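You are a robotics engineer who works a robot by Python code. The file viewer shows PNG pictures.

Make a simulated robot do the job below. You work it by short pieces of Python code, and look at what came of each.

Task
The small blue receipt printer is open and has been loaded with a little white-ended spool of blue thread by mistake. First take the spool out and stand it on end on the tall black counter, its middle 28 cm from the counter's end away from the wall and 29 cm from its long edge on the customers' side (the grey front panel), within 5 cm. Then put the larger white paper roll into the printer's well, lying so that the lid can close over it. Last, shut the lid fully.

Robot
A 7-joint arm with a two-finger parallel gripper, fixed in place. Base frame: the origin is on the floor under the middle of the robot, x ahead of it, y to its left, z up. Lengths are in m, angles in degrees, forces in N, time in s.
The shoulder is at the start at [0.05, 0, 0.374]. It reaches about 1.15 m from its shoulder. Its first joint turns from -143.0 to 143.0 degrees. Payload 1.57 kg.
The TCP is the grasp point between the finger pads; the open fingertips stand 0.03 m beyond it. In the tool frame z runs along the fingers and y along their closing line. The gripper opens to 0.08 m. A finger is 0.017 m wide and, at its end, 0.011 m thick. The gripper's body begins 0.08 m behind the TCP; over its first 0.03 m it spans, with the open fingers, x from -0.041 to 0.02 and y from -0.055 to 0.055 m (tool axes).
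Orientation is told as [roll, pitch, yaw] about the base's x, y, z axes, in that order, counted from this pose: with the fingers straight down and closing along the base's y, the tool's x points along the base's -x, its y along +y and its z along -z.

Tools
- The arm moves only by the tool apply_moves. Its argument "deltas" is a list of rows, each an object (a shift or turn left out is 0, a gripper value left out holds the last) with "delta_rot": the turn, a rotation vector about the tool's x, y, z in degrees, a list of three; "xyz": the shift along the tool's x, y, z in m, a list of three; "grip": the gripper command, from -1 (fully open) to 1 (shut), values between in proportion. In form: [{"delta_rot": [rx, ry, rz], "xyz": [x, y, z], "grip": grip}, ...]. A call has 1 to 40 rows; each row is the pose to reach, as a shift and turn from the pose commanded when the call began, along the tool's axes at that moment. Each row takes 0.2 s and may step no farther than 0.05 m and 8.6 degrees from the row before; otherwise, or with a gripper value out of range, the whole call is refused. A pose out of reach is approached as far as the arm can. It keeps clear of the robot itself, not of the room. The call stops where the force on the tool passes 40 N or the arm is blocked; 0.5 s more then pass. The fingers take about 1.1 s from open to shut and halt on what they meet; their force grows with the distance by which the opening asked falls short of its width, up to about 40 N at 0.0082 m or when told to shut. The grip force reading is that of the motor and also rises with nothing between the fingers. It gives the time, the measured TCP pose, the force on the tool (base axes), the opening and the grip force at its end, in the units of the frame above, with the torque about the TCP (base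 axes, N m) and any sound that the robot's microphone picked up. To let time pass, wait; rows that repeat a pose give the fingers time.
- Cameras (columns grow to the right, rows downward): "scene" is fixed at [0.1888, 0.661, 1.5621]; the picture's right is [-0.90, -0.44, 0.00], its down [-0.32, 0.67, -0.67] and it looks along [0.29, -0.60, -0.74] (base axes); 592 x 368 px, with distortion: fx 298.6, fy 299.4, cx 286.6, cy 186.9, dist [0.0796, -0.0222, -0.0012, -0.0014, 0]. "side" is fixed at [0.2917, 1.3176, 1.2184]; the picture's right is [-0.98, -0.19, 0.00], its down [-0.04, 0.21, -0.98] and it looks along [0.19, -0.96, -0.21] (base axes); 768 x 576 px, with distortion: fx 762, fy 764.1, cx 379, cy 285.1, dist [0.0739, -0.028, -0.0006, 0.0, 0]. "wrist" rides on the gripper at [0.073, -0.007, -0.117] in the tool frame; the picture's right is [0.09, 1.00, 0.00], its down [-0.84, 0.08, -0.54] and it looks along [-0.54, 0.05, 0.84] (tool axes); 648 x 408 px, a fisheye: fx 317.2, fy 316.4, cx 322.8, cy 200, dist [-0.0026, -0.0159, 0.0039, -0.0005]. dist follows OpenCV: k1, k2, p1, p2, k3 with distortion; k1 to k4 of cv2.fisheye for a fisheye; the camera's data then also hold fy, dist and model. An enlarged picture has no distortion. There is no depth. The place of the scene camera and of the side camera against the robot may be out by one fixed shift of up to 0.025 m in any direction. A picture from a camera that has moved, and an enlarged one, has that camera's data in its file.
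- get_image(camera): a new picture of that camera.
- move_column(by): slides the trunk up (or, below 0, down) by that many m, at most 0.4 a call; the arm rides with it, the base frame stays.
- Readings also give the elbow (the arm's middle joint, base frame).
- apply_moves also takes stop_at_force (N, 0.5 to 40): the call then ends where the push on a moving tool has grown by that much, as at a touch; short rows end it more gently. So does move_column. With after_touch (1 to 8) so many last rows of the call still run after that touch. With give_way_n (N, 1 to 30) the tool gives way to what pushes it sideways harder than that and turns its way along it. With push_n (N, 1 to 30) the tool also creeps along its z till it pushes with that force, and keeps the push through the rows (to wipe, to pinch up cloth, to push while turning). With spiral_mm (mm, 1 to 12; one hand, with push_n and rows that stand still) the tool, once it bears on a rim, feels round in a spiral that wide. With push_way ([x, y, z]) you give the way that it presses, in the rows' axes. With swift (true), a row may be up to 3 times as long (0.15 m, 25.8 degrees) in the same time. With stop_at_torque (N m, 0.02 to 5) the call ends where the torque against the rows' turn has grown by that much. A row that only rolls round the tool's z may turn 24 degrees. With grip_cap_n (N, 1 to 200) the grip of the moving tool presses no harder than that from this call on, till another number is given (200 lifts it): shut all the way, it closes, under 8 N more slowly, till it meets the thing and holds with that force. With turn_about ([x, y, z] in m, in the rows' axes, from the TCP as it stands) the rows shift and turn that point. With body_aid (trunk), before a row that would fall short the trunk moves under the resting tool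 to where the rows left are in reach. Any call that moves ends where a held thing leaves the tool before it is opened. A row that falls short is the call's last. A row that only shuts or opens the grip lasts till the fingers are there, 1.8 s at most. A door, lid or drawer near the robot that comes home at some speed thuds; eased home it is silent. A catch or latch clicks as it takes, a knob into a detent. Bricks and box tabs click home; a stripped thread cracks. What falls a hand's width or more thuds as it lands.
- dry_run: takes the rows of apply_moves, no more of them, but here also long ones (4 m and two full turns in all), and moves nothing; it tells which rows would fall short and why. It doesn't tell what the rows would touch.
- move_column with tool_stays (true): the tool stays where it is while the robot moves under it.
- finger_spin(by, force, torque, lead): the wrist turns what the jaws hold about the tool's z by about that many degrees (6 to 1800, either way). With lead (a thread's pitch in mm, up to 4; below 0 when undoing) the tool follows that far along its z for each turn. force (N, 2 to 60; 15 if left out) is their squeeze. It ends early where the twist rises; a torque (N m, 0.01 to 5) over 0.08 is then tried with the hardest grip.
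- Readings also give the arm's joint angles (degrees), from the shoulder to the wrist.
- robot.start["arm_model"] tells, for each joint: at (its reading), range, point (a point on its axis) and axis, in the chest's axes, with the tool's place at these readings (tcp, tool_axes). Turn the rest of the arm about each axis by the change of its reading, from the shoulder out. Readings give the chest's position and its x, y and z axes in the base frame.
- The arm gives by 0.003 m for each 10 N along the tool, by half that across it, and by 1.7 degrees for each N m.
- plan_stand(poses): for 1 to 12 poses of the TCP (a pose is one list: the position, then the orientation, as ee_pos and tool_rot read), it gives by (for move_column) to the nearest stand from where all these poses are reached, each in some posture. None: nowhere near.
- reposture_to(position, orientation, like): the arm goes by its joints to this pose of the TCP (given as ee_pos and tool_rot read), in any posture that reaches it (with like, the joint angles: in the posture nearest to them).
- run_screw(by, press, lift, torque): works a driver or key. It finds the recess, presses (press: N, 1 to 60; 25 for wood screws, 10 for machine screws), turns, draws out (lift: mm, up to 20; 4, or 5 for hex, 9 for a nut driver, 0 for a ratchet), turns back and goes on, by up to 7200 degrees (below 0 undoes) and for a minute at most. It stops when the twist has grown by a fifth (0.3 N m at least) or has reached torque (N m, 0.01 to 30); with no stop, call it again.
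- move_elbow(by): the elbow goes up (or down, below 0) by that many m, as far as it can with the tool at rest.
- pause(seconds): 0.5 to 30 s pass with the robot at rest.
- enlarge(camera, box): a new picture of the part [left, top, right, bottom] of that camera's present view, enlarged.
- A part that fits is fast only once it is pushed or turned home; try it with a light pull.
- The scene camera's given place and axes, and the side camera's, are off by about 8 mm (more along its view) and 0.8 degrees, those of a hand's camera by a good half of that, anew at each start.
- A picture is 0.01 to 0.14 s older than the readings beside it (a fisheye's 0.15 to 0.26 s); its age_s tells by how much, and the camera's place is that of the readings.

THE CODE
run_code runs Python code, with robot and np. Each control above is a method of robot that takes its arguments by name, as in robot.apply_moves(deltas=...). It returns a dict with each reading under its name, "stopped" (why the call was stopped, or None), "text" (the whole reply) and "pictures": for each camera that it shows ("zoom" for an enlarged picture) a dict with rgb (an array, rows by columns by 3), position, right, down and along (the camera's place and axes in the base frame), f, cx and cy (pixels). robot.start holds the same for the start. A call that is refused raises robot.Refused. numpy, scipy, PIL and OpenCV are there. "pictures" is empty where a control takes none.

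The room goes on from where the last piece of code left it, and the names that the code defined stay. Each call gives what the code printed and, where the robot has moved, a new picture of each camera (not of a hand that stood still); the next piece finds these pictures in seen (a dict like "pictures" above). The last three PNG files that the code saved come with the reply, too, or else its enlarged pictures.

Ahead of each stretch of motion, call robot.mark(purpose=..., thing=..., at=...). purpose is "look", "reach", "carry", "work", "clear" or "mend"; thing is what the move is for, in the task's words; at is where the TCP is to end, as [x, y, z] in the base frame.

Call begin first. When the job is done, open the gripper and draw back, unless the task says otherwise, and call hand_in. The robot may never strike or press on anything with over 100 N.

Request:
begin()

```text
The code runs in /workdir/runs/start0.
time: 0.0
ee_pos: [0.2491, 0.284, 0.737]
tool_rot: [-0.1, 0.1, 0.0]
wrist_force: [0.3, -0.4, 0.1]
wrist_torque: [-0.01, -0.01, 0.02]
gripper_width: 0.0801
grip_force: 0.1
joint angles: [-45.7, -0.9, -4.6, 18.4, 9.8, 36.4, 48.5]
elbow: [0.0895, 0.1057, 0.9874]
trunk travel left (down, up): [-0.094, 0.116]
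chest position: [-0.0006, 0.0012, 0.4583]
chest axes: [[1.0, 0.0, 0.0001], [0.0, 1.0, -0.0019], [-0.0001, 0.0019, 1.0]]
at 0 s; pictures: scene, wrist, side
```

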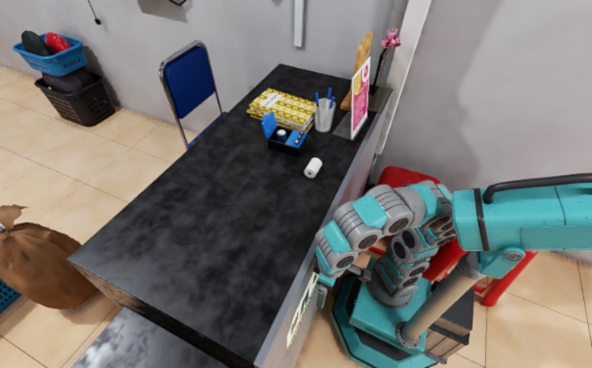

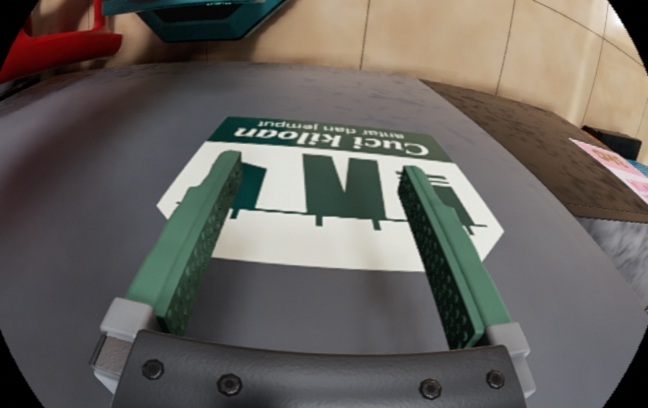

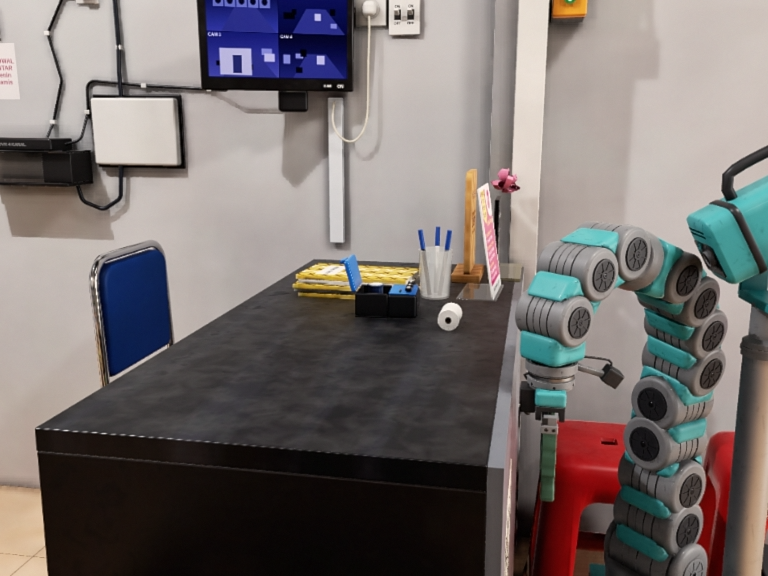

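```python
import cv2, json
from PIL import Image
print(robot.start.keys())
print(robot.start['arm_model'])
for k,v in robot.start['pictures'].items():
    print(k,{a:b for a,b in v.items() if a!='rgb'})
z1=robot.enlarge(camera='side',box=[325,235,475,345])
z2=robot.enlarge(camera='scene',box=[245,100,345,190])
for z in (z1,z2):
    print(z['text']); print({a:b for a,b in z['pictures']['zoom'].items() if a!='rgb'}, z['pictures']['zoom']['rgb'].shape)
```

```text
dict_keys(['stopped', 'text', 'time', 'ee_pos', 'tool_rot', 'wrist_force', 'wrist_torque', 'gripper_width', 'grip_force', 'joint angles', 'elbow', 'trunk travel left (down, up)', 'chest position', 'chest axes', 'pictures', 'arm_model'])
{'at': [-45.66, -0.94, -4.64, 18.36, 9.85, 36.37, 48.47], 'range': [[-141.0, 141.0], [-24.0, 37.0], [-36.0, 36.0], [-17.0, 37.0], [-164.0, 164.0], [-39.0, 39.0], [-172.0, 172.0]], 'point': [[0.05, -0.0007, -0.0847], [0.0476, -0.0037, 0.1441], [0.0385, -0.005, 0.2877], [0.0899, 0.1022, 0.5298], [0.135, 0.1531, 0.5535], [0.2485, 0.2813, 0.4952], [0.2485, 0.2815, 0.4353]], 'axis': [[-0.0001, 0.0019, -1.0], [-2.1456, 2.0968, 0.0043], [1.3962, 1.4285, 0.1013], [-2.8013, 2.7832, -0.6379], [0.6266, 0.7062, 0.3295], [-2.2454, 1.9895, 0.006], [0.0, 0.003, -1.0]], 'slides': [False, False, False, False, False, False, False], 'tcp': [0.2485, 0.282, 0.2803], 'tool_axes': [[-1.0, 0.0002, 0.0], [0.0002, 1.0, 0.003], [0.0, 0.003, -1.0]]}
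scene {'position': array([0.1888, 0.661 , 1.5621]), 'right': array([-0.8997, -0.4365,  0.    ]), 'down': array([-0.3235,  0.6668, -0.6713]), 'along': array([ 0.293 , -0.604 , -0.7412]), 'f': 298.6, 'cx': 286.6, 'cy': 186.9, 'fy': 299.4, 'dist': array([ 0.0796, -0.0222, -0.0012, -0.0014,  0.    ]), 'model': 'radial', 'age_s': 0.118}
wrist {'position': array([0.1747, 0.2793, 0.8562]), 'right': array([-9.210e-02,  9.958e-01,  1.000e-04]), 'down': array([0.8357, 0.0773, 0.5437]), 'along': array([ 0.5414,  0.0502, -0.8393]), 'f': 317.2, 'cx': 322.8, 'cy': 200.0, 'fy': 316.4, 'dist': array([-0.0026, -0.0159,  0.0039, -0.0005]), 'model': 'fisheye', 'age_s': 0.226}
side {'position': array([0.2917, 1.3176, 1.2184]), 'right': array([-0.9809, -0.1947,  0.    ]), 'down': array([-0.0409,  0.2058, -0.9777]), 'along': array([ 0.1904, -0.959 , -0.2098]), 'f': 762.0, 'cx': 379.0, 'cy': 285.1, 'fy': 764.1, 'dist': array([ 0.0739, -0.028 , -0.0006,  0.    ,  0.    ]), 'model': 'radial', 'age_s': 0.125}
5.12 times; it has an f, cx and cy of its own
{'position': array([0.2917, 1.3176, 1.2184]), 'right': array([-0.9809, -0.1947,  0.    ]), 'down': array([-0.0409,  0.2058, -0.9777]), 'along': array([ 0.1904, -0.959 , -0.2098]), 'f': 3903.8, 'cx': 276.5, 'cy': 262.9, 'age_s': 0.125} (576, 768, 3)
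4.19 times; it has an f, cx and cy of its own
{'position': array([0.1888, 0.661 , 1.5621]), 'right': array([-0.8997, -0.4365,  0.    ]), 'down': array([-0.3235,  0.6668, -0.6713]), 'along': array([ 0.293 , -0.604 , -0.7412]), 'f': 1250.0, 'cx': 260.8, 'cy': 360.1, 'age_s': 0.118} (373, 592, 3)
at 0 s; pictures: 002_zoom.png, 003_zoom.png
```

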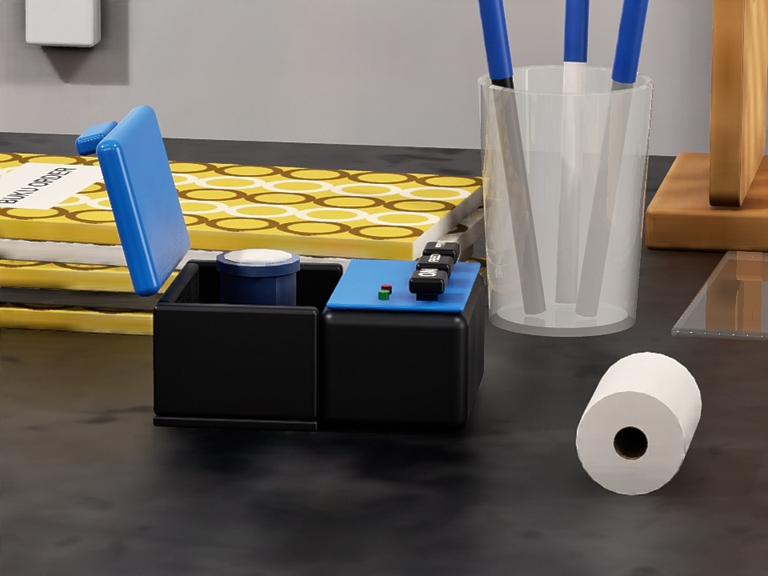

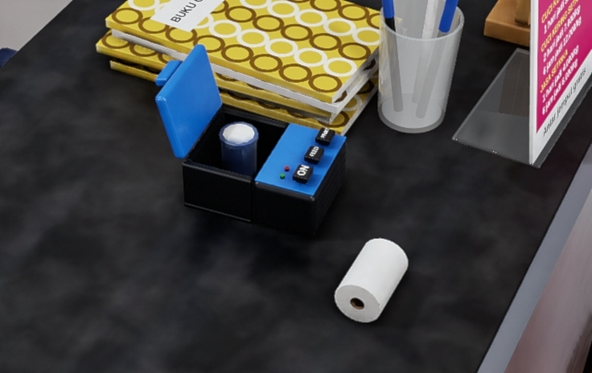

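```python
from scipy.spatial.transform import Rotation as Rot
def ray(c,u,v):
    f=c['f']; fy=c.get('fy',f)
    K=np.array([[f,0,c['cx']],[0,fy,c['cy']],[0,0,1.]])
    p=np.array([[[u,v]]],float)
    if c.get('model')=='fisheye':
        x,y=cv2.fisheye.undistortPoints(p,K,np.array(c['dist'],float))[0,0]
    elif c.get('model')=='radial':
        x,y=cv2.undistortPoints(p,K,np.array(c['dist'],float))[0,0]
    else:
        x,y=(u-c['cx'])/f,(v-c['cy'])/fy
    d=x*np.array(c['right'])+y*np.array(c['down'])+np.array(c['along'])
    return np.array(c['position'],float),d/np.linalg.norm(d)
def proj(c,P):
    P=np.atleast_2d(P).astype(float)-c['position']
    X=np.stack([P@c['right'],P@c['down'],P@c['along']],1)
    f=c['f']; fy=c.get('fy',f)
    K=np.array([[f,0,c['cx']],[0,fy,c['cy']],[0,0,1.]])
    if c.get('model')=='fisheye':
        return cv2.fisheye.projectPoints(X[None],np.zeros(3),np.zeros(3),K,np.array(c['dist'],float))[0].reshape(-1,2)
    d=np.array(c['dist'],float) if c.get('model')=='radial' else np.zeros(5)
    return cv2.projectPoints(X,np.zeros(3),np.zeros(3),K,d)[0].reshape(-1,2)
def tri(*obs):
    A=np.zeros((3,3));b=np.zeros(3);rs=[]
    for c,u,v in obs:
        o,d=ray(c,u,v);M=np.eye(3)-np.outer(d,d);A+=M;b+=M@o;rs.append((o,M))
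    P=np.linalg.solve(A,b)
    return P,[round(float(np.linalg.norm(M@(P-o))),4) for o,M in rs]
def onz(c,u,v,z):
    o,d=ray(c,u,v);return o+d*(z-o[2])/d[2]
np.set_printoptions(precision=4,suppress=True)
S0=robot.start['pictures']['scene'];D0=robot.start['pictures']['side'];W0=robot.start['pictures']['wrist']
Z1=z1['pictures']['zoom'];Z2=z2['pictures']['zoom']
print('spool top',tri((Z1,258,257),(Z2,239,132)))
print('roll hole',tri((Z1,630,442),(Z2,357,303)))
print('green led',tri((Z1,384,293),(Z2,282,177)))
print('printer corner bottom',tri((Z1,154,425),(Z2,185,205)))
print('printer mid bottom',tri((Z1,317,429),(Z2,251,221)))
print('counter corner far-left-near',tri((D0,36,428),(S0,68,259)))
print('counter corner wall',tri((D0,313,260),(S0,279,64)))
print('counter corner front',tri((D0,488,466),(S0,254,363)))
zs={}
zs['a']=robot.enlarge(camera='scene',box=[215,308,315,368])['pictures']['zoom']
zs['b']=robot.enlarge(camera='side',box=[440,410,580,515])['pictures']['zoom']
zs['c']=robot.enlarge(camera='scene',box=[255,108,325,158])['pictures']['zoom']
```

```text
spool top (array([ 0.578 , -0.096 ,  0.9105]), [0.0016, 0.0016])
roll hole (array([0.4231, 0.0132, 0.874 ]), [0.0032, 0.0032])
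green led (array([ 0.5235, -0.0639,  0.9056]), [0.0024, 0.0024])
printer corner bottom (array([ 0.6076, -0.0491,  0.8552]), [0.0019, 0.0019])
printer mid bottom (array([ 0.5473, -0.0552,  0.8553]), [0.0019, 0.0019])
counter corner far-left-near (array([0.8581, 0.5503, 0.859 ]), [0.0016, 0.0016])
counter corner wall (array([ 0.8646, -0.6465,  0.8508]), [0.0004, 0.0004])
counter corner front (array([0.3204, 0.5519, 0.8582]), [0.005, 0.005])
at 0 s; pictures: 004_zoom.png, 005_zoom.png, 006_zoom.png
```

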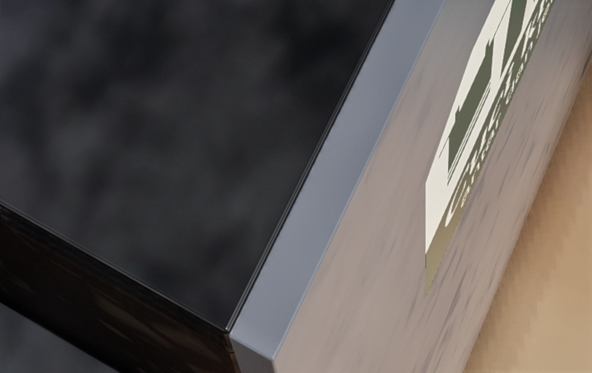

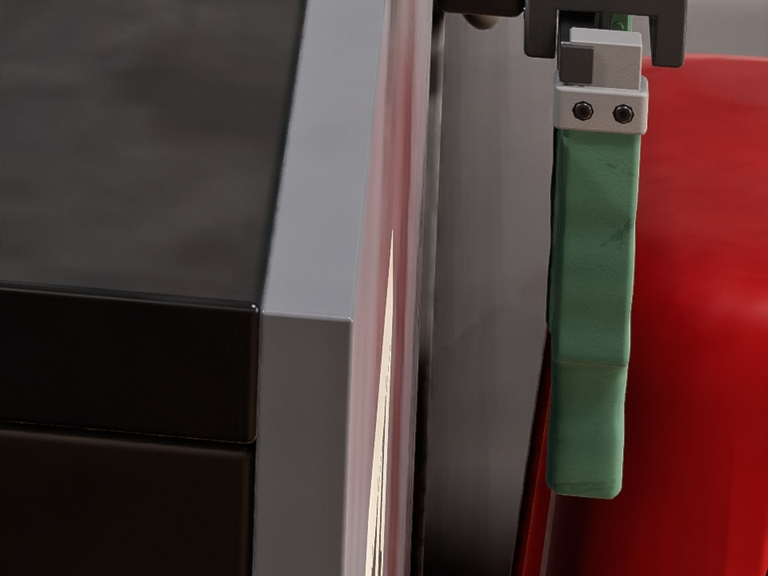

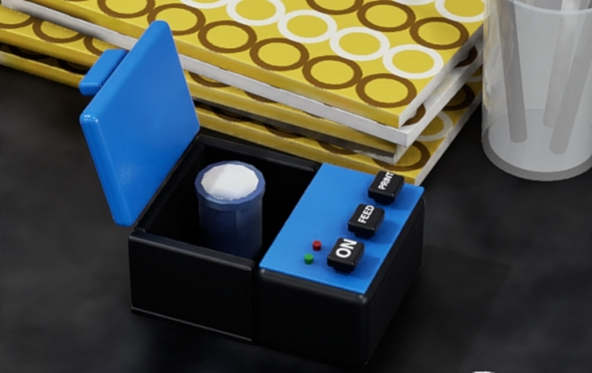

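```python
Zb=zs['b'];Zc=zs['c'];Za=zs['a']
print('finger tip proj',proj(Zb,[[0.2491-0.0085,0.284+0.051,0.707],[0.2491+0.0085,0.284+0.051,0.707]]))
print('black corner',tri((Za,227,331),(Zb,256,307)))
print('grey corner',tri((Za,273,360),(Zb,351,320)))
zs['d']=robot.enlarge(camera='side',box=[335,245,435,325])['pictures']['zoom']
Zd=zs['d']
print(Zd['f'])
for n,a,b in [('rim near back',(154,305),(129,236)),('rim near mid',(317,308),(256,262)),('blue near left',(327,307),(260,268)),('blue far left',(351,260),(322,163)),('blue far right',(480,262),(424,188)),('blue near right',(463,310),(364,293)),('rim far back',(189,262),(196,134)),('lid top near',(100,143),(84,113)),('lid top far',(147,107),(163,21)),('lid bot near',(146,296),(124,225))]:
    print(n,tri((Z1,*a),(Zc,*b)))
print('cup bottom',tri((Z1,562,322),(Z2,411,112)))
print('pen tops',tri((D0,421,230),(S0,316,93)),tri((D0,449,231),(S0,334,97)))
```

```text
finger tip proj [[642.2655 530.3788]
 [571.9744 523.8095]]
black corner (array([0.3219, 0.5529, 0.8588]), [0.005, 0.005])
grey corner (array([0.3034, 0.5535, 0.8581]), [0.0052, 0.0052])
5500.1
rim near back (array([ 0.6071, -0.0486,  0.9009]), [0.0019, 0.0019])
rim near mid (array([ 0.5474, -0.0586,  0.9   ]), [0.0025, 0.0025])
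blue near left (array([ 0.5428, -0.0537,  0.9017]), [0.0024, 0.0024])
blue far left (array([ 0.5492, -0.1354,  0.9022]), [0.0017, 0.0017])
blue far right (array([ 0.4987, -0.1389,  0.9026]), [0.0025, 0.0025])
blue near right (array([ 0.4932, -0.0582,  0.9019]), [0.0025, 0.0025])
rim far back (array([ 0.6137, -0.1317,  0.9   ]), [0.0005, 0.0005])
lid top near (array([ 0.6283, -0.0521,  0.9603]), [0.0016, 0.0016])
lid top far (array([ 0.6292, -0.1303,  0.9606]), [0.0011, 0.0011])
lid bot near (array([ 0.6111, -0.0517,  0.9036]), [0.0017, 0.0017])
cup bottom (array([ 0.4818, -0.2607,  0.8523]), [0.002, 0.002])
pen tops (array([ 0.5128, -0.2445,  0.9973]), [0.0001, 0.0001]) (array([ 0.4522, -0.2543,  0.9942]), [0.0035, 0.0035])
at 0 s; pictures: 007_zoom.png
```

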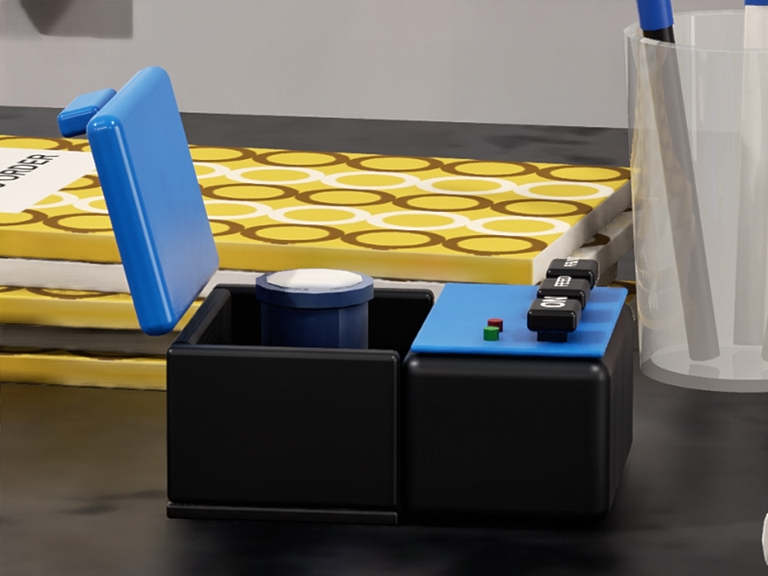

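```python
AM=robot.start['arm_model']
R0=np.diag([-1.,1,-1])
def Rof(rpy): return Rot.from_euler('xyz',rpy,degrees=True).as_matrix()@R0
def rpyof(R): return Rot.from_matrix(R@R0.T).as_euler('xyz',degrees=True)
def fk(q,chest):
    Rm=np.eye(3);t=np.zeros(3);pts=[]
    for i in range(7):
        p=np.array(AM['point'][i]);a=np.array(AM['axis'][i])
        pts.append(Rm@p+t)
        Ri=Rot.from_rotvec(a*np.radians(q[i]-AM['at'][i])).as_matrix()
        t=t+Rm@(p-Ri@p);Rm=Rm@Ri
    pts.append(Rm@np.array(AM['tcp'])+t)
    return np.array(pts)+chest,Rm@np.array(AM['tool_axes']).T
from scipy.optimize import least_squares
def ik(P,rpy,chest,q0=None):
    q0=np.array(AM['at'] if q0 is None else q0,float);rg=np.array(AM['range'])
    def f(q):
        p,R=fk(q,chest)
        return np.r_[(p[-1]-P)*100,Rot.from_matrix(R@Rof(rpy).T).as_rotvec()*30,q[2]*0.003]
    s=least_squares(f,q0,bounds=(rg[:,0],rg[:,1]))
    return s.x,np.linalg.norm(s.fun[:6])
poses=[[0.573,-0.095,0.915,0,0,5],[0.573,-0.095,1.0,0,0,5],[0.60,0.27,0.915,0,0,5],[0.60,0.27,0.97,0,0,5],[0.42,-0.015,0.895,0,0,-88],[0.573,-0.095,0.93,0,0,-85],[0.573,-0.095,0.99,0,0,-85],[0.66,-0.09,0.98,0,0,5],[0.66,-0.09,1.01,0,-20,5]]
for p in poses:
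    r=robot.plan_stand(poses=[p]); print(p,r['text'])
    q,e=ik(np.array(p[:3]),p[3:],np.array([0,0,0.4583+0.11]));print('   ',q.round(1),round(e,3),fk(q,np.array([0,0,0.5683]))[0][[2,3,4,5]].round(3).tolist())
print(robot.plan_stand(poses=poses)['text'])
```

```text
[0.573, -0.095, 0.915, 0, 0, 5] by: None
    [ 13.2   5.5  -1.2   9.    2.8  39.  -15.8] 7.4 [[0.088, -0.004, 0.85], [0.273, -0.038, 1.043], [0.329, -0.049, 1.087], [0.507, -0.083, 1.085]]
[0.573, -0.095, 1.0, 0, 0, 5] by: None
    [ 13.6   3.8  -1.2   8.6   3.2  39.  -15.9] 12.295 [[0.076, -0.002, 0.853], [0.243, -0.032, 1.063], [0.293, -0.042, 1.113], [0.47, -0.076, 1.133]]
[0.6, 0.27, 0.915, 0, 0, 5] by: None
    [-23.1   8.4  -1.2   5.7   2.9  39.   21.1] 10.919 [[0.101, 0.026, 0.843], [0.294, 0.12, 1.007], [0.342, 0.143, 1.055], [0.504, 0.222, 1.067]]
[0.6, 0.27, 0.97, 0, 0, 5] by: None
    [-22.9   7.2  -1.2   5.6   3.2  39.   21.1] 13.784 [[0.093, 0.023, 0.846], [0.277, 0.111, 1.023], [0.322, 0.133, 1.075], [0.483, 0.212, 1.1]]
[0.42, -0.015, 0.895, 0, 0, -88] by: None
    [ 3.7 -0.1 -0.4 15.4  0.8 39.  84.7] 1.272 [[0.046, 0.005, 0.856], [0.17, -0.0, 1.096], [0.233, -0.004, 1.131], [0.411, -0.015, 1.101]]
[0.573, -0.095, 0.93, 0, 0, -85] by: None
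    [13.2  5.2 -1.2  8.9  2.8 39.  74.1] 8.24 [[0.085, -0.004, 0.851], [0.267, -0.037, 1.048], [0.322, -0.048, 1.092], [0.5, -0.082, 1.094]]
[0.573, -0.095, 0.99, 0, 0, -85] by: None
    [13.5  4.  -1.2  8.6  3.2 39.  74.1] 11.703 [[0.077, -0.002, 0.853], [0.246, -0.033, 1.061], [0.297, -0.043, 1.11], [0.474, -0.077, 1.127]]
[0.66, -0.09, 0.98, 0, 0, 5] by: None
    [ 11.7   7.1  -1.2   5.5   3.3  39.  -13.4] 14.464 [[0.099, -0.006, 0.846], [0.299, -0.037, 1.024], [0.348, -0.044, 1.077], [0.525, -0.07, 1.104]]
[0.66, -0.09, 1.01, 0, -20, 5] by: None
    [ 14.2   7.4  -0.7   2.4   9.3  39.  -11.4] 8.904 [[0.1, -0.008, 0.846], [0.301, -0.053, 1.02], [0.338, -0.061, 1.081], [0.507, -0.083, 1.144]]
by: None
at 0 s; pictures: scene, wrist, side
```

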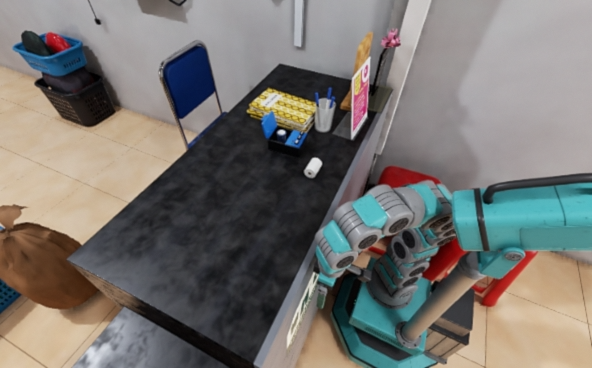

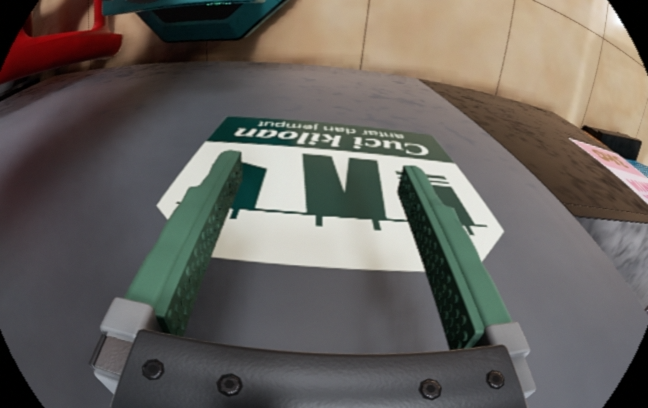

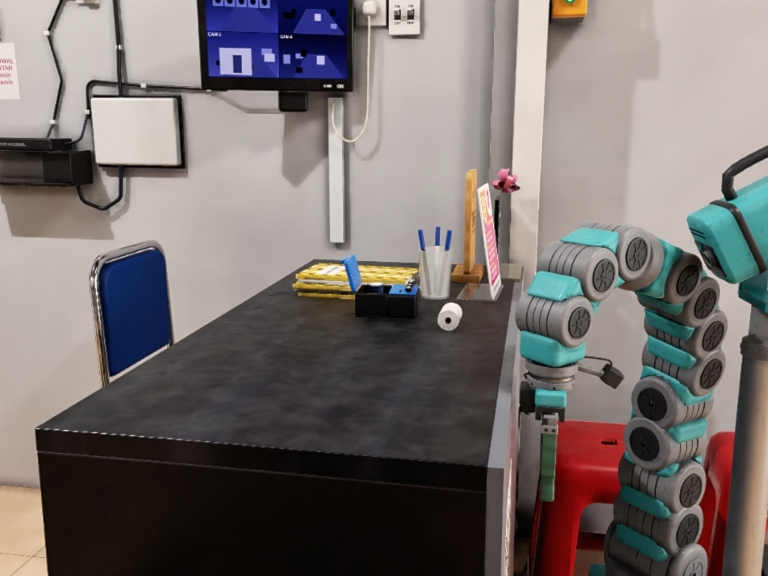

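```python
import time
t0=time.time()
for P in [[0.573,-0.095,0.915],[0.56,-0.095,0.98],[0.59,0.27,0.915],[0.57,0.27,0.97],[0.42,-0.015,0.895],[0.42,-0.015,0.96],[0.62,-0.09,0.98]]:
    out=[]
    for pit in [-10,-20,-25,-30,-35,-40,-45,-50,-60]:
        r=robot.plan_stand(poses=[P+[0,pit,5 if P[1]<0.2 else 25]]); out.append((pit,r.get('by')))
    print(P,out)
print(time.time()-t0, r.keys())
```

```text
[0.573, -0.095, 0.915] [(-10, None), (-20, 0.1), (-25, 0.1), (-30, 0.1), (-35, 0.1), (-40, 0.1), (-45, 0.1), (-50, 0.1), (-60, 0.0)]
[0.56, -0.095, 0.98] [(-10, None), (-20, None), (-25, 0.1), (-30, 0.1), (-35, 0.1), (-40, 0.1), (-45, 0.1), (-50, 0.1), (-60, 0.1)]
[0.59, 0.27, 0.915] [(-10, None), (-20, None), (-25, 0.1), (-30, 0.1), (-35, 0.1), (-40, 0.1), (-45, 0.1), (-50, 0.1), (-60, 0.1)]
[0.57, 0.27, 0.97] [(-10, None), (-20, None), (-25, None), (-30, 0.1), (-35, 0.1), (-40, 0.1), (-45, 0.1), (-50, 0.1), (-60, 0.1)]
[0.42, -0.015, 0.895] [(-10, 0.1), (-20, 0.1), (-25, 0.1), (-30, 0.0), (-35, 0.0), (-40, 0.0), (-45, 0.0), (-50, 0.0), (-60, 0.0)]
[0.42, -0.015, 0.96] [(-10, None), (-20, 0.1), (-25, 0.1), (-30, 0.1), (-35, 0.1), (-40, 0.1), (-45, 0.1), (-50, 0.0), (-60, 0.0)]
[0.62, -0.09, 0.98] [(-10, None), (-20, None), (-25, None), (-30, 0.1), (-35, 0.1), (-40, 0.1), (-45, 0.1), (-50, 0.1), (-60, 0.1)]
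9.857005834579468 dict_keys(['stopped', 'text', 'by', 'pictures'])
at 0 s; pictures: scene, wrist, side
```

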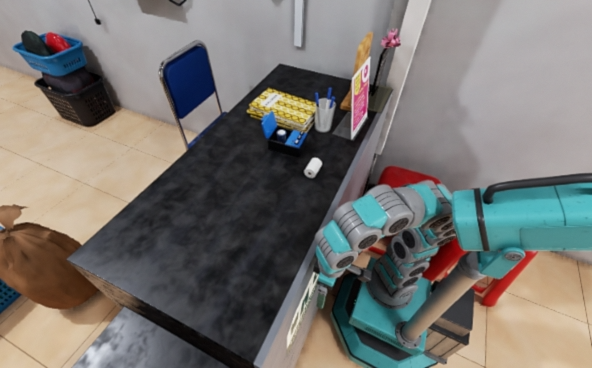

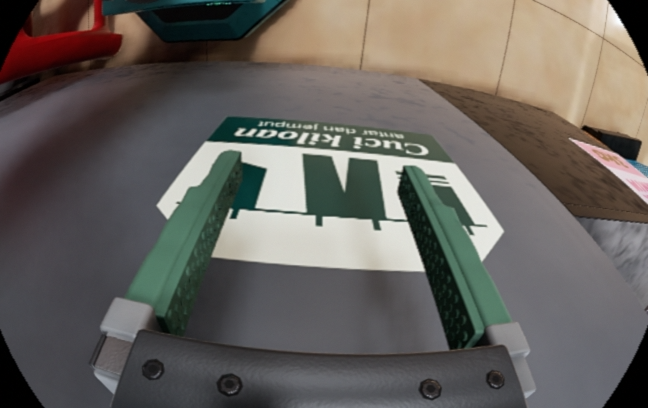

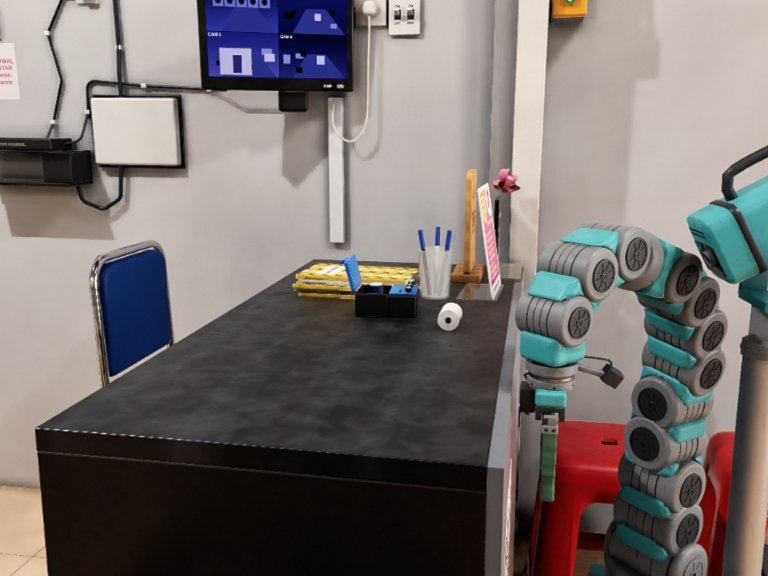

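```python
from scipy.interpolate import PchipInterpolator, CubicSpline
last=robot.start
def g_of(w): return float(np.clip(1-2*w/0.08,-1,1))
def make_rows(wps,n,start=None,g0=None,ease=True,hold=0):
    # wps: list of (xyz, rpy, grip or None) in the base frame
    P0=np.array(last['ee_pos'] if start is None else start[0],float); r0=np.array(last['tool_rot'] if start is None else start[1],float)
    Rs=Rof(r0)
    Ps=np.array([P0]+[w[0] for w in wps],float); rs=np.array([r0]+[w[1] for w in wps],float)
    d=np.linalg.norm(np.diff(Ps,axis=0),axis=1)+np.linalg.norm(np.diff(rs,axis=0),axis=1)*0.001+1e-6
    s=np.r_[0,np.cumsum(d)]/d.sum()
    fP=PchipInterpolator(s,Ps);fr=PchipInterpolator(s,rs)
    gs=None
    if g0 is not None:
        gs=[g0]
        for w in wps: gs.append(gs[-1] if w[2] is None else w[2])
    rows=[];path=[]
    for i in range(1,n+1):
        t=i/n;u=(0.5-0.5*np.cos(np.pi*t)) if ease else t
        P=fP(u);R=Rof(fr(u))
        row={'xyz':(Rs.T@(P-P0)).tolist(),'delta_rot':Rot.from_matrix(Rs.T@R).as_rotvec(degrees=True).tolist()}
        if gs is not None: row['grip']=float(np.interp(u,s,gs))
        rows.append(row);path.append((P,fr(u)))
    rows+= [dict(rows[-1]) for _ in range(hold)]
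    return rows,path
def go(rows,**kw):
    global last
    last=robot.apply_moves(deltas=rows,**kw);print(last['text']);return last
print('sign near bottom',tri((D0,495,300),(S0,352,140)),'sign top',tri((D0,477,190),(S0,354,74)))
wp1=[([0.262,0.265,0.92],[0,-8,0],None),([0.38,0.09,0.975],[0,-24,3],None),([0.525,-0.095,0.975],[0,-30,5],g_of(0.044))]
rows,path=make_rows(wp1,20,start=([0.2491,0.284,0.847],[0,0,0]),g0=-1)
q=None
for P,r in path:
    q,e=ik(P,r,np.array([0,0,0.5683]),q);pts=fk(q,np.array([0,0,0.5683]))[0]
    print(P.round(3),r.round(0),q.round(0),round(e,2),pts[[2,3,5]].round(2).tolist())
```

```text
sign near bottom (array([ 0.3534, -0.2263,  0.8591]), [0.0019, 0.0019]) sign top (array([ 0.3998, -0.2732,  1.0785]), [0.0017, 0.0017])
[0.249 0.284 0.851] [ 0. -0.  0.] [-54.  -1.  -0.  18.  -0.  36.  54.] 0.0 [[0.04, -0.0, 0.86], [0.11, 0.09, 1.1], [0.25, 0.28, 1.07]]
[0.25  0.282 0.861] [ 0. -1.  0.] [-55.  -1.  -0.  18.  -1.  37.  55.] 0.0 [[0.04, -0.01, 0.86], [0.11, 0.09, 1.1], [0.24, 0.28, 1.08]]
[0.252 0.28  0.879] [ 0. -3.  0.] [-56.  -1.  -0.  17.  -3.  38.  55.] 0.0 [[0.04, -0.01, 0.86], [0.1, 0.08, 1.1], [0.24, 0.28, 1.09]]
[0.256 0.274 0.9  ] [ 0. -5.  0.] [-57.  -1.  -0.  16.  -5.  39.  54.] 0.0 [[0.04, -0.01, 0.86], [0.1, 0.08, 1.1], [0.24, 0.27, 1.11]]
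[0.261 0.266 0.919] [ 0. -8.  0.] [-51.  -2.  -3.  16.  -1.  39.  50.] 0.54 [[0.03, -0.01, 0.86], [0.08, 0.08, 1.11], [0.23, 0.26, 1.13]]
[0.271 0.252 0.932] [  0. -11.   0.] [-48.  -3.  -3.  16.  -1.  39.  47.] 0.6 [[0.03, -0.02, 0.85], [0.07, 0.07, 1.11], [0.23, 0.25, 1.14]]
[0.286 0.229 0.945] [  0. -14.   0.] [-44.  -3.  -4.  16.  -1.  39.  42.] 0.37 [[0.03, -0.02, 0.85], [0.06, 0.06, 1.11], [0.23, 0.23, 1.15]]
[0.307 0.197 0.957] [  0. -17.   1.] [-50.  -4.  -0.  16. -14.  39.  41.] 0.0 [[0.02, -0.02, 0.85], [0.07, 0.03, 1.11], [0.24, 0.2, 1.16]]
[0.331 0.16  0.967] [  0. -20.   2.] [-42.  -4.   0.  16. -14.  38.  33.] 0.0 [[0.02, -0.02, 0.85], [0.07, 0.02, 1.11], [0.26, 0.16, 1.17]]
[0.358 0.122 0.973] [  0. -22.   3.] [-32.  -5.   0.  16. -11.  37.  23.] 0.0 [[0.01, -0.02, 0.85], [0.07, 0.01, 1.11], [0.28, 0.12, 1.17]]
[0.383 0.086 0.975] [  0. -24.   3.] [-21.  -5.   0.  16.  -8.  36.  14.] 0.0 [[0.01, -0.01, 0.85], [0.07, 0.01, 1.11], [0.29, 0.08, 1.17]]
[0.407 0.054 0.975] [  0. -26.   3.] [-11.  -4.   0.  16.  -3.  35.   6.] 0.0 [[0.01, -0.0, 0.85], [0.08, 0.01, 1.11], [0.31, 0.05, 1.17]]
[0.43  0.023 0.975] [  0. -27.   4.] [-2. -4.  0. 15.  1. 34. -1.] 0.0 [[0.02, 0.0, 0.85], [0.1, 0.01, 1.11], [0.33, 0.02, 1.17]]
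[ 0.453 -0.006  0.975] [  0. -28.   4.] [ 5. -3.  0. 14.  4. 34. -7.] 0.0 [[0.03, 0.01, 0.85], [0.12, -0.0, 1.11], [0.35, -0.01, 1.16]]
[ 0.473 -0.032  0.975] [  0. -29.   4.] [ 10.  -2.   0.  13.   7.  34. -11.] 0.0 [[0.03, 0.01, 0.86], [0.14, -0.01, 1.1], [0.37, -0.04, 1.16]]
[ 0.491 -0.054  0.975] [  0. -29.   5.] [ 14.  -1.   0.  12.   9.  35. -14.] 0.0 [[0.04, 0.01, 0.86], [0.16, -0.02, 1.1], [0.39, -0.06, 1.16]]
[ 0.505 -0.071  0.975] [  0. -30.   5.] [ 17.   0.   0.  11.  11.  35. -16.] 0.0 [[0.05, 0.0, 0.86], [0.17, -0.03, 1.09], [0.4, -0.08, 1.16]]
[ 0.516 -0.084  0.975] [  0. -30.   5.] [ 19.   1.   0.  11.  12.  35. -17.] 0.0 [[0.06, 0.0, 0.86], [0.18, -0.04, 1.09], [0.41, -0.09, 1.16]]
[ 0.523 -0.092  0.975] [  0. -30.   5.] [ 20.   1.   0.  10.  13.  36. -18.] 0.0 [[0.06, 0.0, 0.86], [0.19, -0.05, 1.08], [0.42, -0.1, 1.16]]
[ 0.525 -0.095  0.975] [  0. -30.   5.] [ 20.   2.   0.  10.  13.  36. -18.] 0.0 [[0.06, 0.0, 0.86], [0.2, -0.05, 1.08], [0.42, -0.1, 1.16]]
at 0 s; pictures: none, as the robot has not moved
```

```python
robot.mark(purpose='reach',thing='spool of blue thread',at=[0.525,-0.095,0.975])
last=robot.move_column(by=0.11);print(last['text'])
wp1=[([0.262,0.265,0.915],[0,-13,0],None),([0.38,0.09,0.97],[0,-25,3],None),([0.525,-0.095,0.975],[0,-30,5],g_of(0.044))]
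rows,path=make_rows(wp1,20,g0=-1)
d=robot.dry_run(deltas=rows);print(d['text'])
```

```text
time: 1.8
ee_pos: [0.2478, 0.2846, 0.8472]
tool_rot: [-0.2, 0.1, 0.0]
wrist_force: [-0.2, -0.3, 0.4]
wrist_torque: [-0.03, -0.03, -0.03]
gripper_width: 0.0801
grip_force: 0.1
joint angles: [-45.8, -0.9, -4.6, 18.4, 9.8, 36.4, 48.5]
elbow: [0.0928, 0.1057, 1.0982]
trunk travel left (down, up): [-0.204, 0.006]
chest position: [-0.0003, 0.0011, 0.5686]
chest axes: [[1.0, 0.0, 0.0001], [0.0, 1.0, -0.002], [-0.0001, 0.002, 1.0]]
every row is in reach
at 2 s; pictures: scene, wrist, side
```

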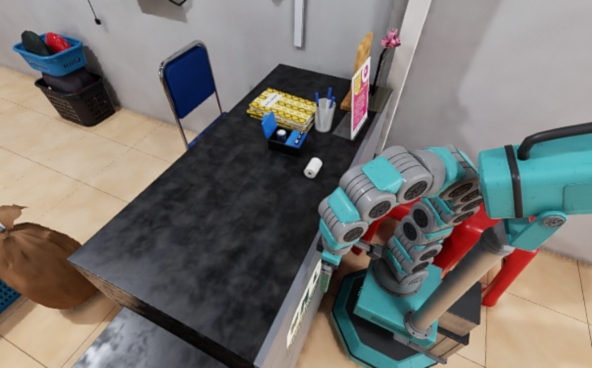

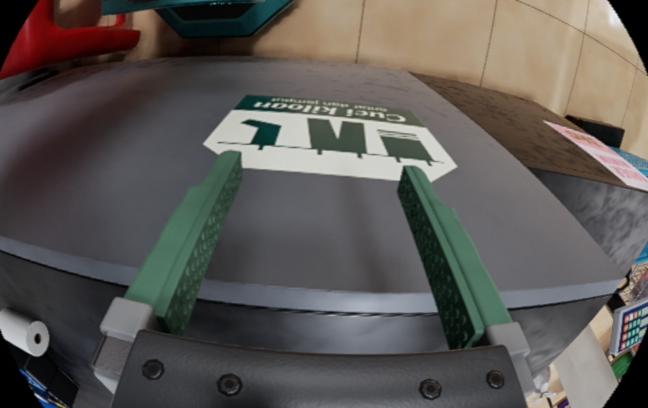

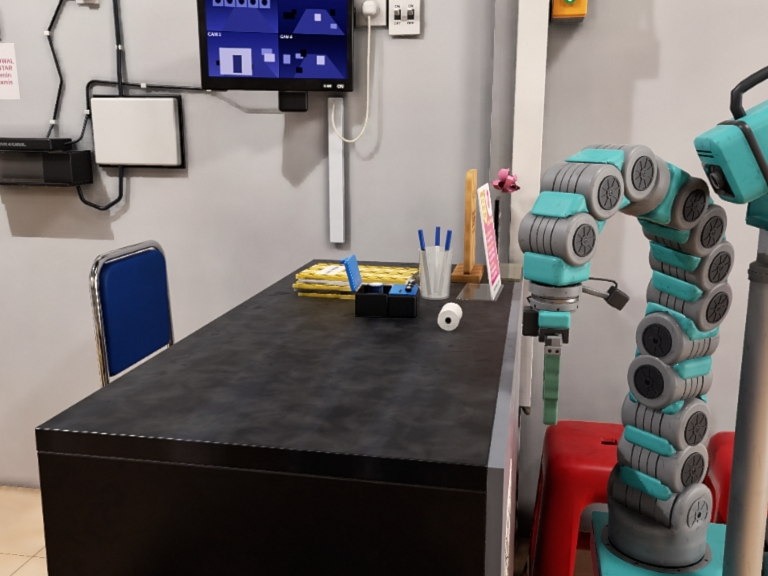

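```python
W1=seen['wrist'];L1=last
Fs1=robot.enlarge(camera='side',box=[490,330,618,426+10])['pictures']['zoom']
go(rows)
L2=last
W2=robot.get_image(camera='wrist')['pictures']['wrist']
Fs2=robot.enlarge(camera='side',box=[320,205,480,325])['pictures']['zoom']
Fc2=robot.enlarge(camera='scene',box=[245,85,345,160])['pictures']['zoom']
Fw2=robot.enlarge(camera='wrist',box=[200,30,440,210])['pictures']['zoom']
```

```text
time: 7.5
ee_pos: [0.525, -0.0965, 0.974]
tool_rot: [0.3, -29.9, 4.8]
wrist_force: [0.1, -0.1, -0.2]
wrist_torque: [0.01, 0.0, -0.03]
gripper_width: 0.0444
grip_force: 0.0
joint angles: [-41.6, -1.9, 17.4, 9.4, -51.8, 35.1, -2.1]
elbow: [0.1887, -0.1187, 1.083]
joints allow a turn about the tool's z of: [180.0, -180.0]
trunk travel left (down, up): [-0.204, 0.006]
chest position: [0.0001, -0.0009, 0.5672]
chest axes: [[1.0, 0.0, -0.0007], [0.0, 1.0, -0.0003], [0.0007, 0.0003, 1.0]]
at 7 s; pictures: scene, wrist, side, 089_zoom.png, 090_zoom.png, 091_zoom.png
```

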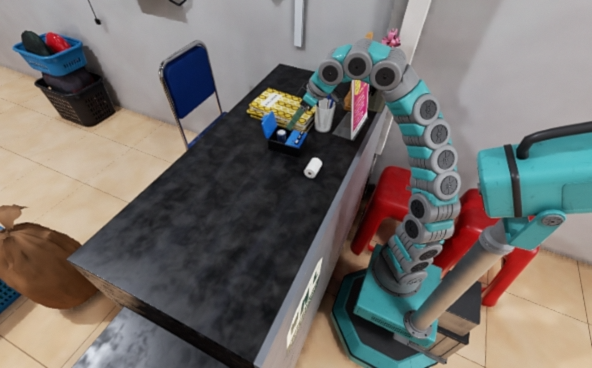

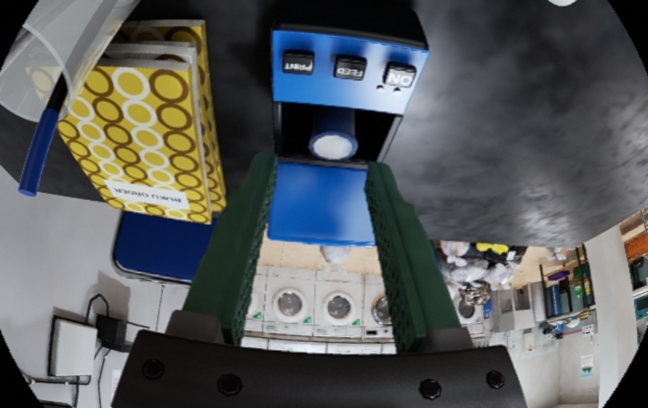

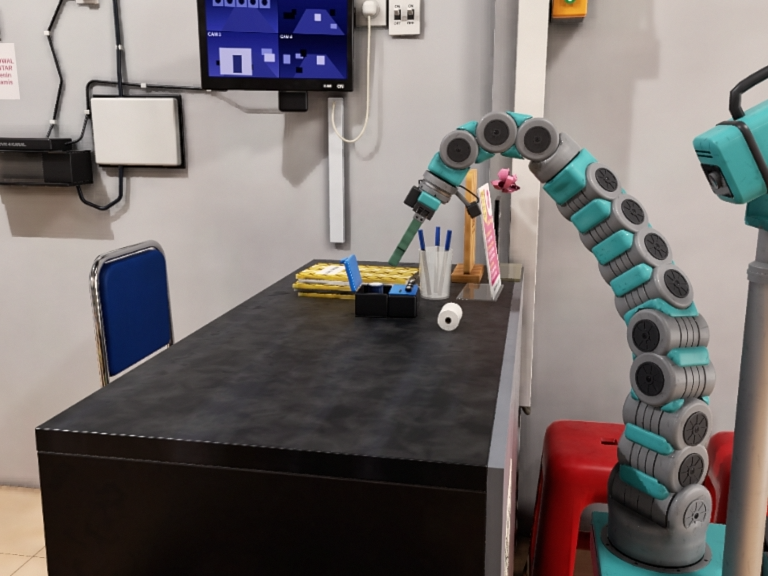

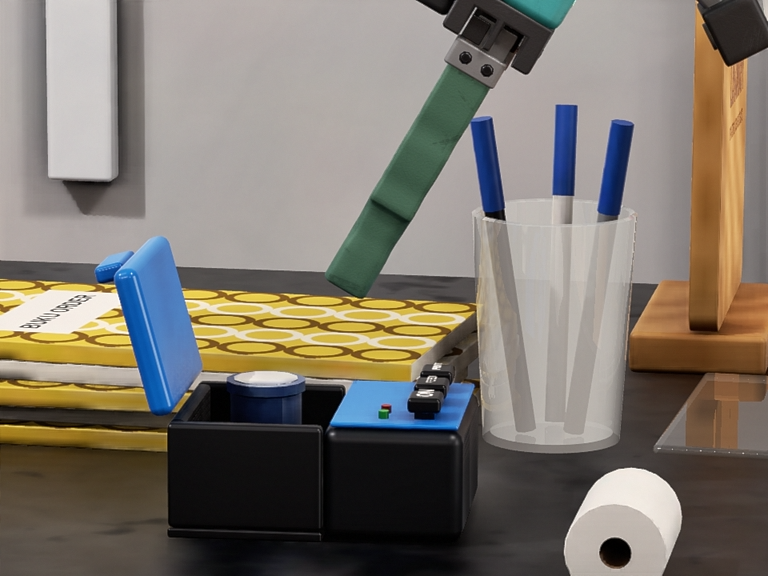

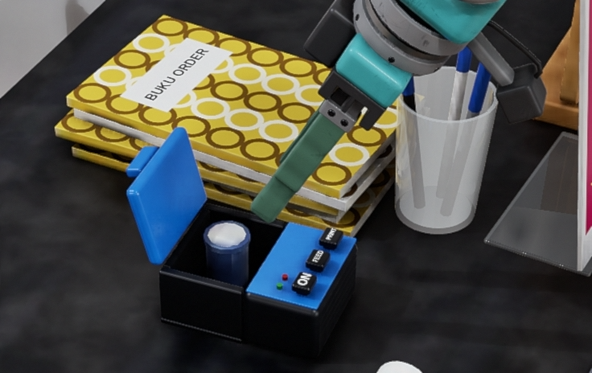

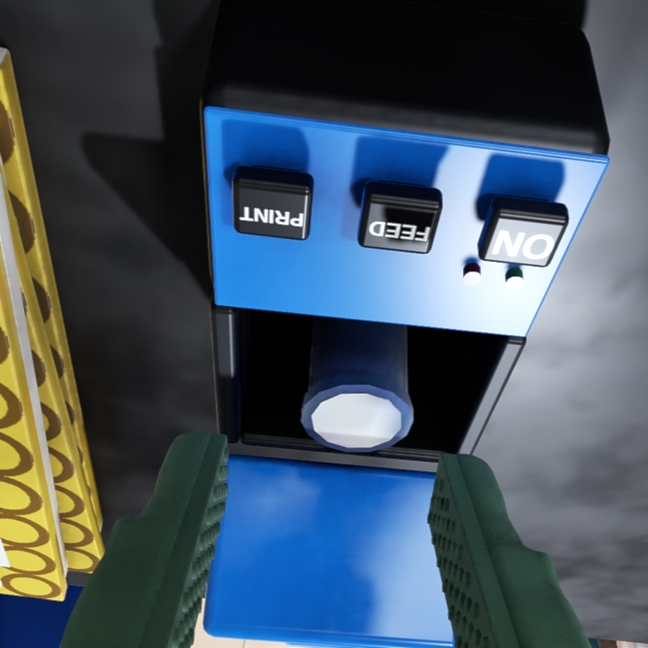

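```python
def T(L,p): return np.array(L['ee_pos'])+np.atleast_2d(p)@Rof(L['tool_rot']).T
w=L2['gripper_width']/2
print('wrist tips',proj(Fw2,T(L2,[[0.0075,-w,0.03],[0.0075,w,0.03],[-0.0075,-w,0.03],[-0.0075,w,0.03],[0.0075,-w-0.011,0.03],[0.0075,w+.011,0.03]])))
print('side tips',proj(Fs2,T(L2,[[-0.0085,w+.01,0.03],[0.0085,w+.01,0.03]])))
print('scene tips',proj(Fc2,T(L2,[[-0.0085,w+.01,0.03],[0.0085,w+.01,0.03]])))
print('tip tri',tri((Fs2,343,288),(Fc2,260,217)),T(L2,[0,w+.01,0.03]))
for n,a,b,c in [('blue near left',(327,307),(260,268),(526,336)),('blue far left',(351,260),(322,163),(217,304)),('blue far right',(480,262),(424,188),(204,107)),('blue near right',(463,310),(364,293),(609,157)),('spool top',(258,257),(230,181),(357,420)),('green',(384,292),(309,257),(515,277))]:
    print(n,tri((Z1,*a),(Zc,*b))[0],tri((Z1,*a),(Fw2,*c)))
Fw2b=robot.enlarge(camera='wrist',box=[245,90,415,200])['pictures']['zoom']
Fs2b=robot.enlarge(camera='side',box=[370,195,450,275])['pictures']['zoom']
Fc2b=robot.enlarge(camera='scene',box=[270,95,325,135])['pictures']['zoom']
```

```text
wrist tips [[241.6544 419.8146]
 [442.4564 436.8942]
 [240.0824 480.3978]
 [431.2668 495.8601]
 [191.0329 415.5089]
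 [491.3493 441.0528]]
side tips [[336.5483 296.1481]
 [374.1031 318.2974]]
scene tips [[247.1953 222.4481]
 [268.0299 237.7884]]
tip tri (array([ 0.5415, -0.0714,  0.9531]), [0.0023, 0.0023]) [[ 0.5371 -0.063   0.9481]]
blue near left [ 0.5428 -0.0537  0.9017] (array([ 0.5422, -0.0466,  0.9027]), [0.0022, 0.0022])
blue far left [ 0.5492 -0.1354  0.9022] (array([ 0.5478, -0.1278,  0.9028]), [0.0024, 0.0024])
blue far right [ 0.4987 -0.1389  0.9026] (array([ 0.4973, -0.1314,  0.9033]), [0.0032, 0.0032])
blue near right [ 0.4932 -0.0582  0.9019] (array([ 0.4918, -0.0505,  0.903 ]), [0.0029, 0.0029])
spool top [ 0.5775 -0.094   0.9108] (array([ 0.576 , -0.0852,  0.9117]), [0.0022, 0.0022])
green [ 0.524  -0.0661  0.9056] (array([ 0.5223, -0.0583,  0.9062]), [0.0031, 0.0031])
at 7 s; pictures: 093_zoom.png, 094_zoom.png, 095_zoom.png
```

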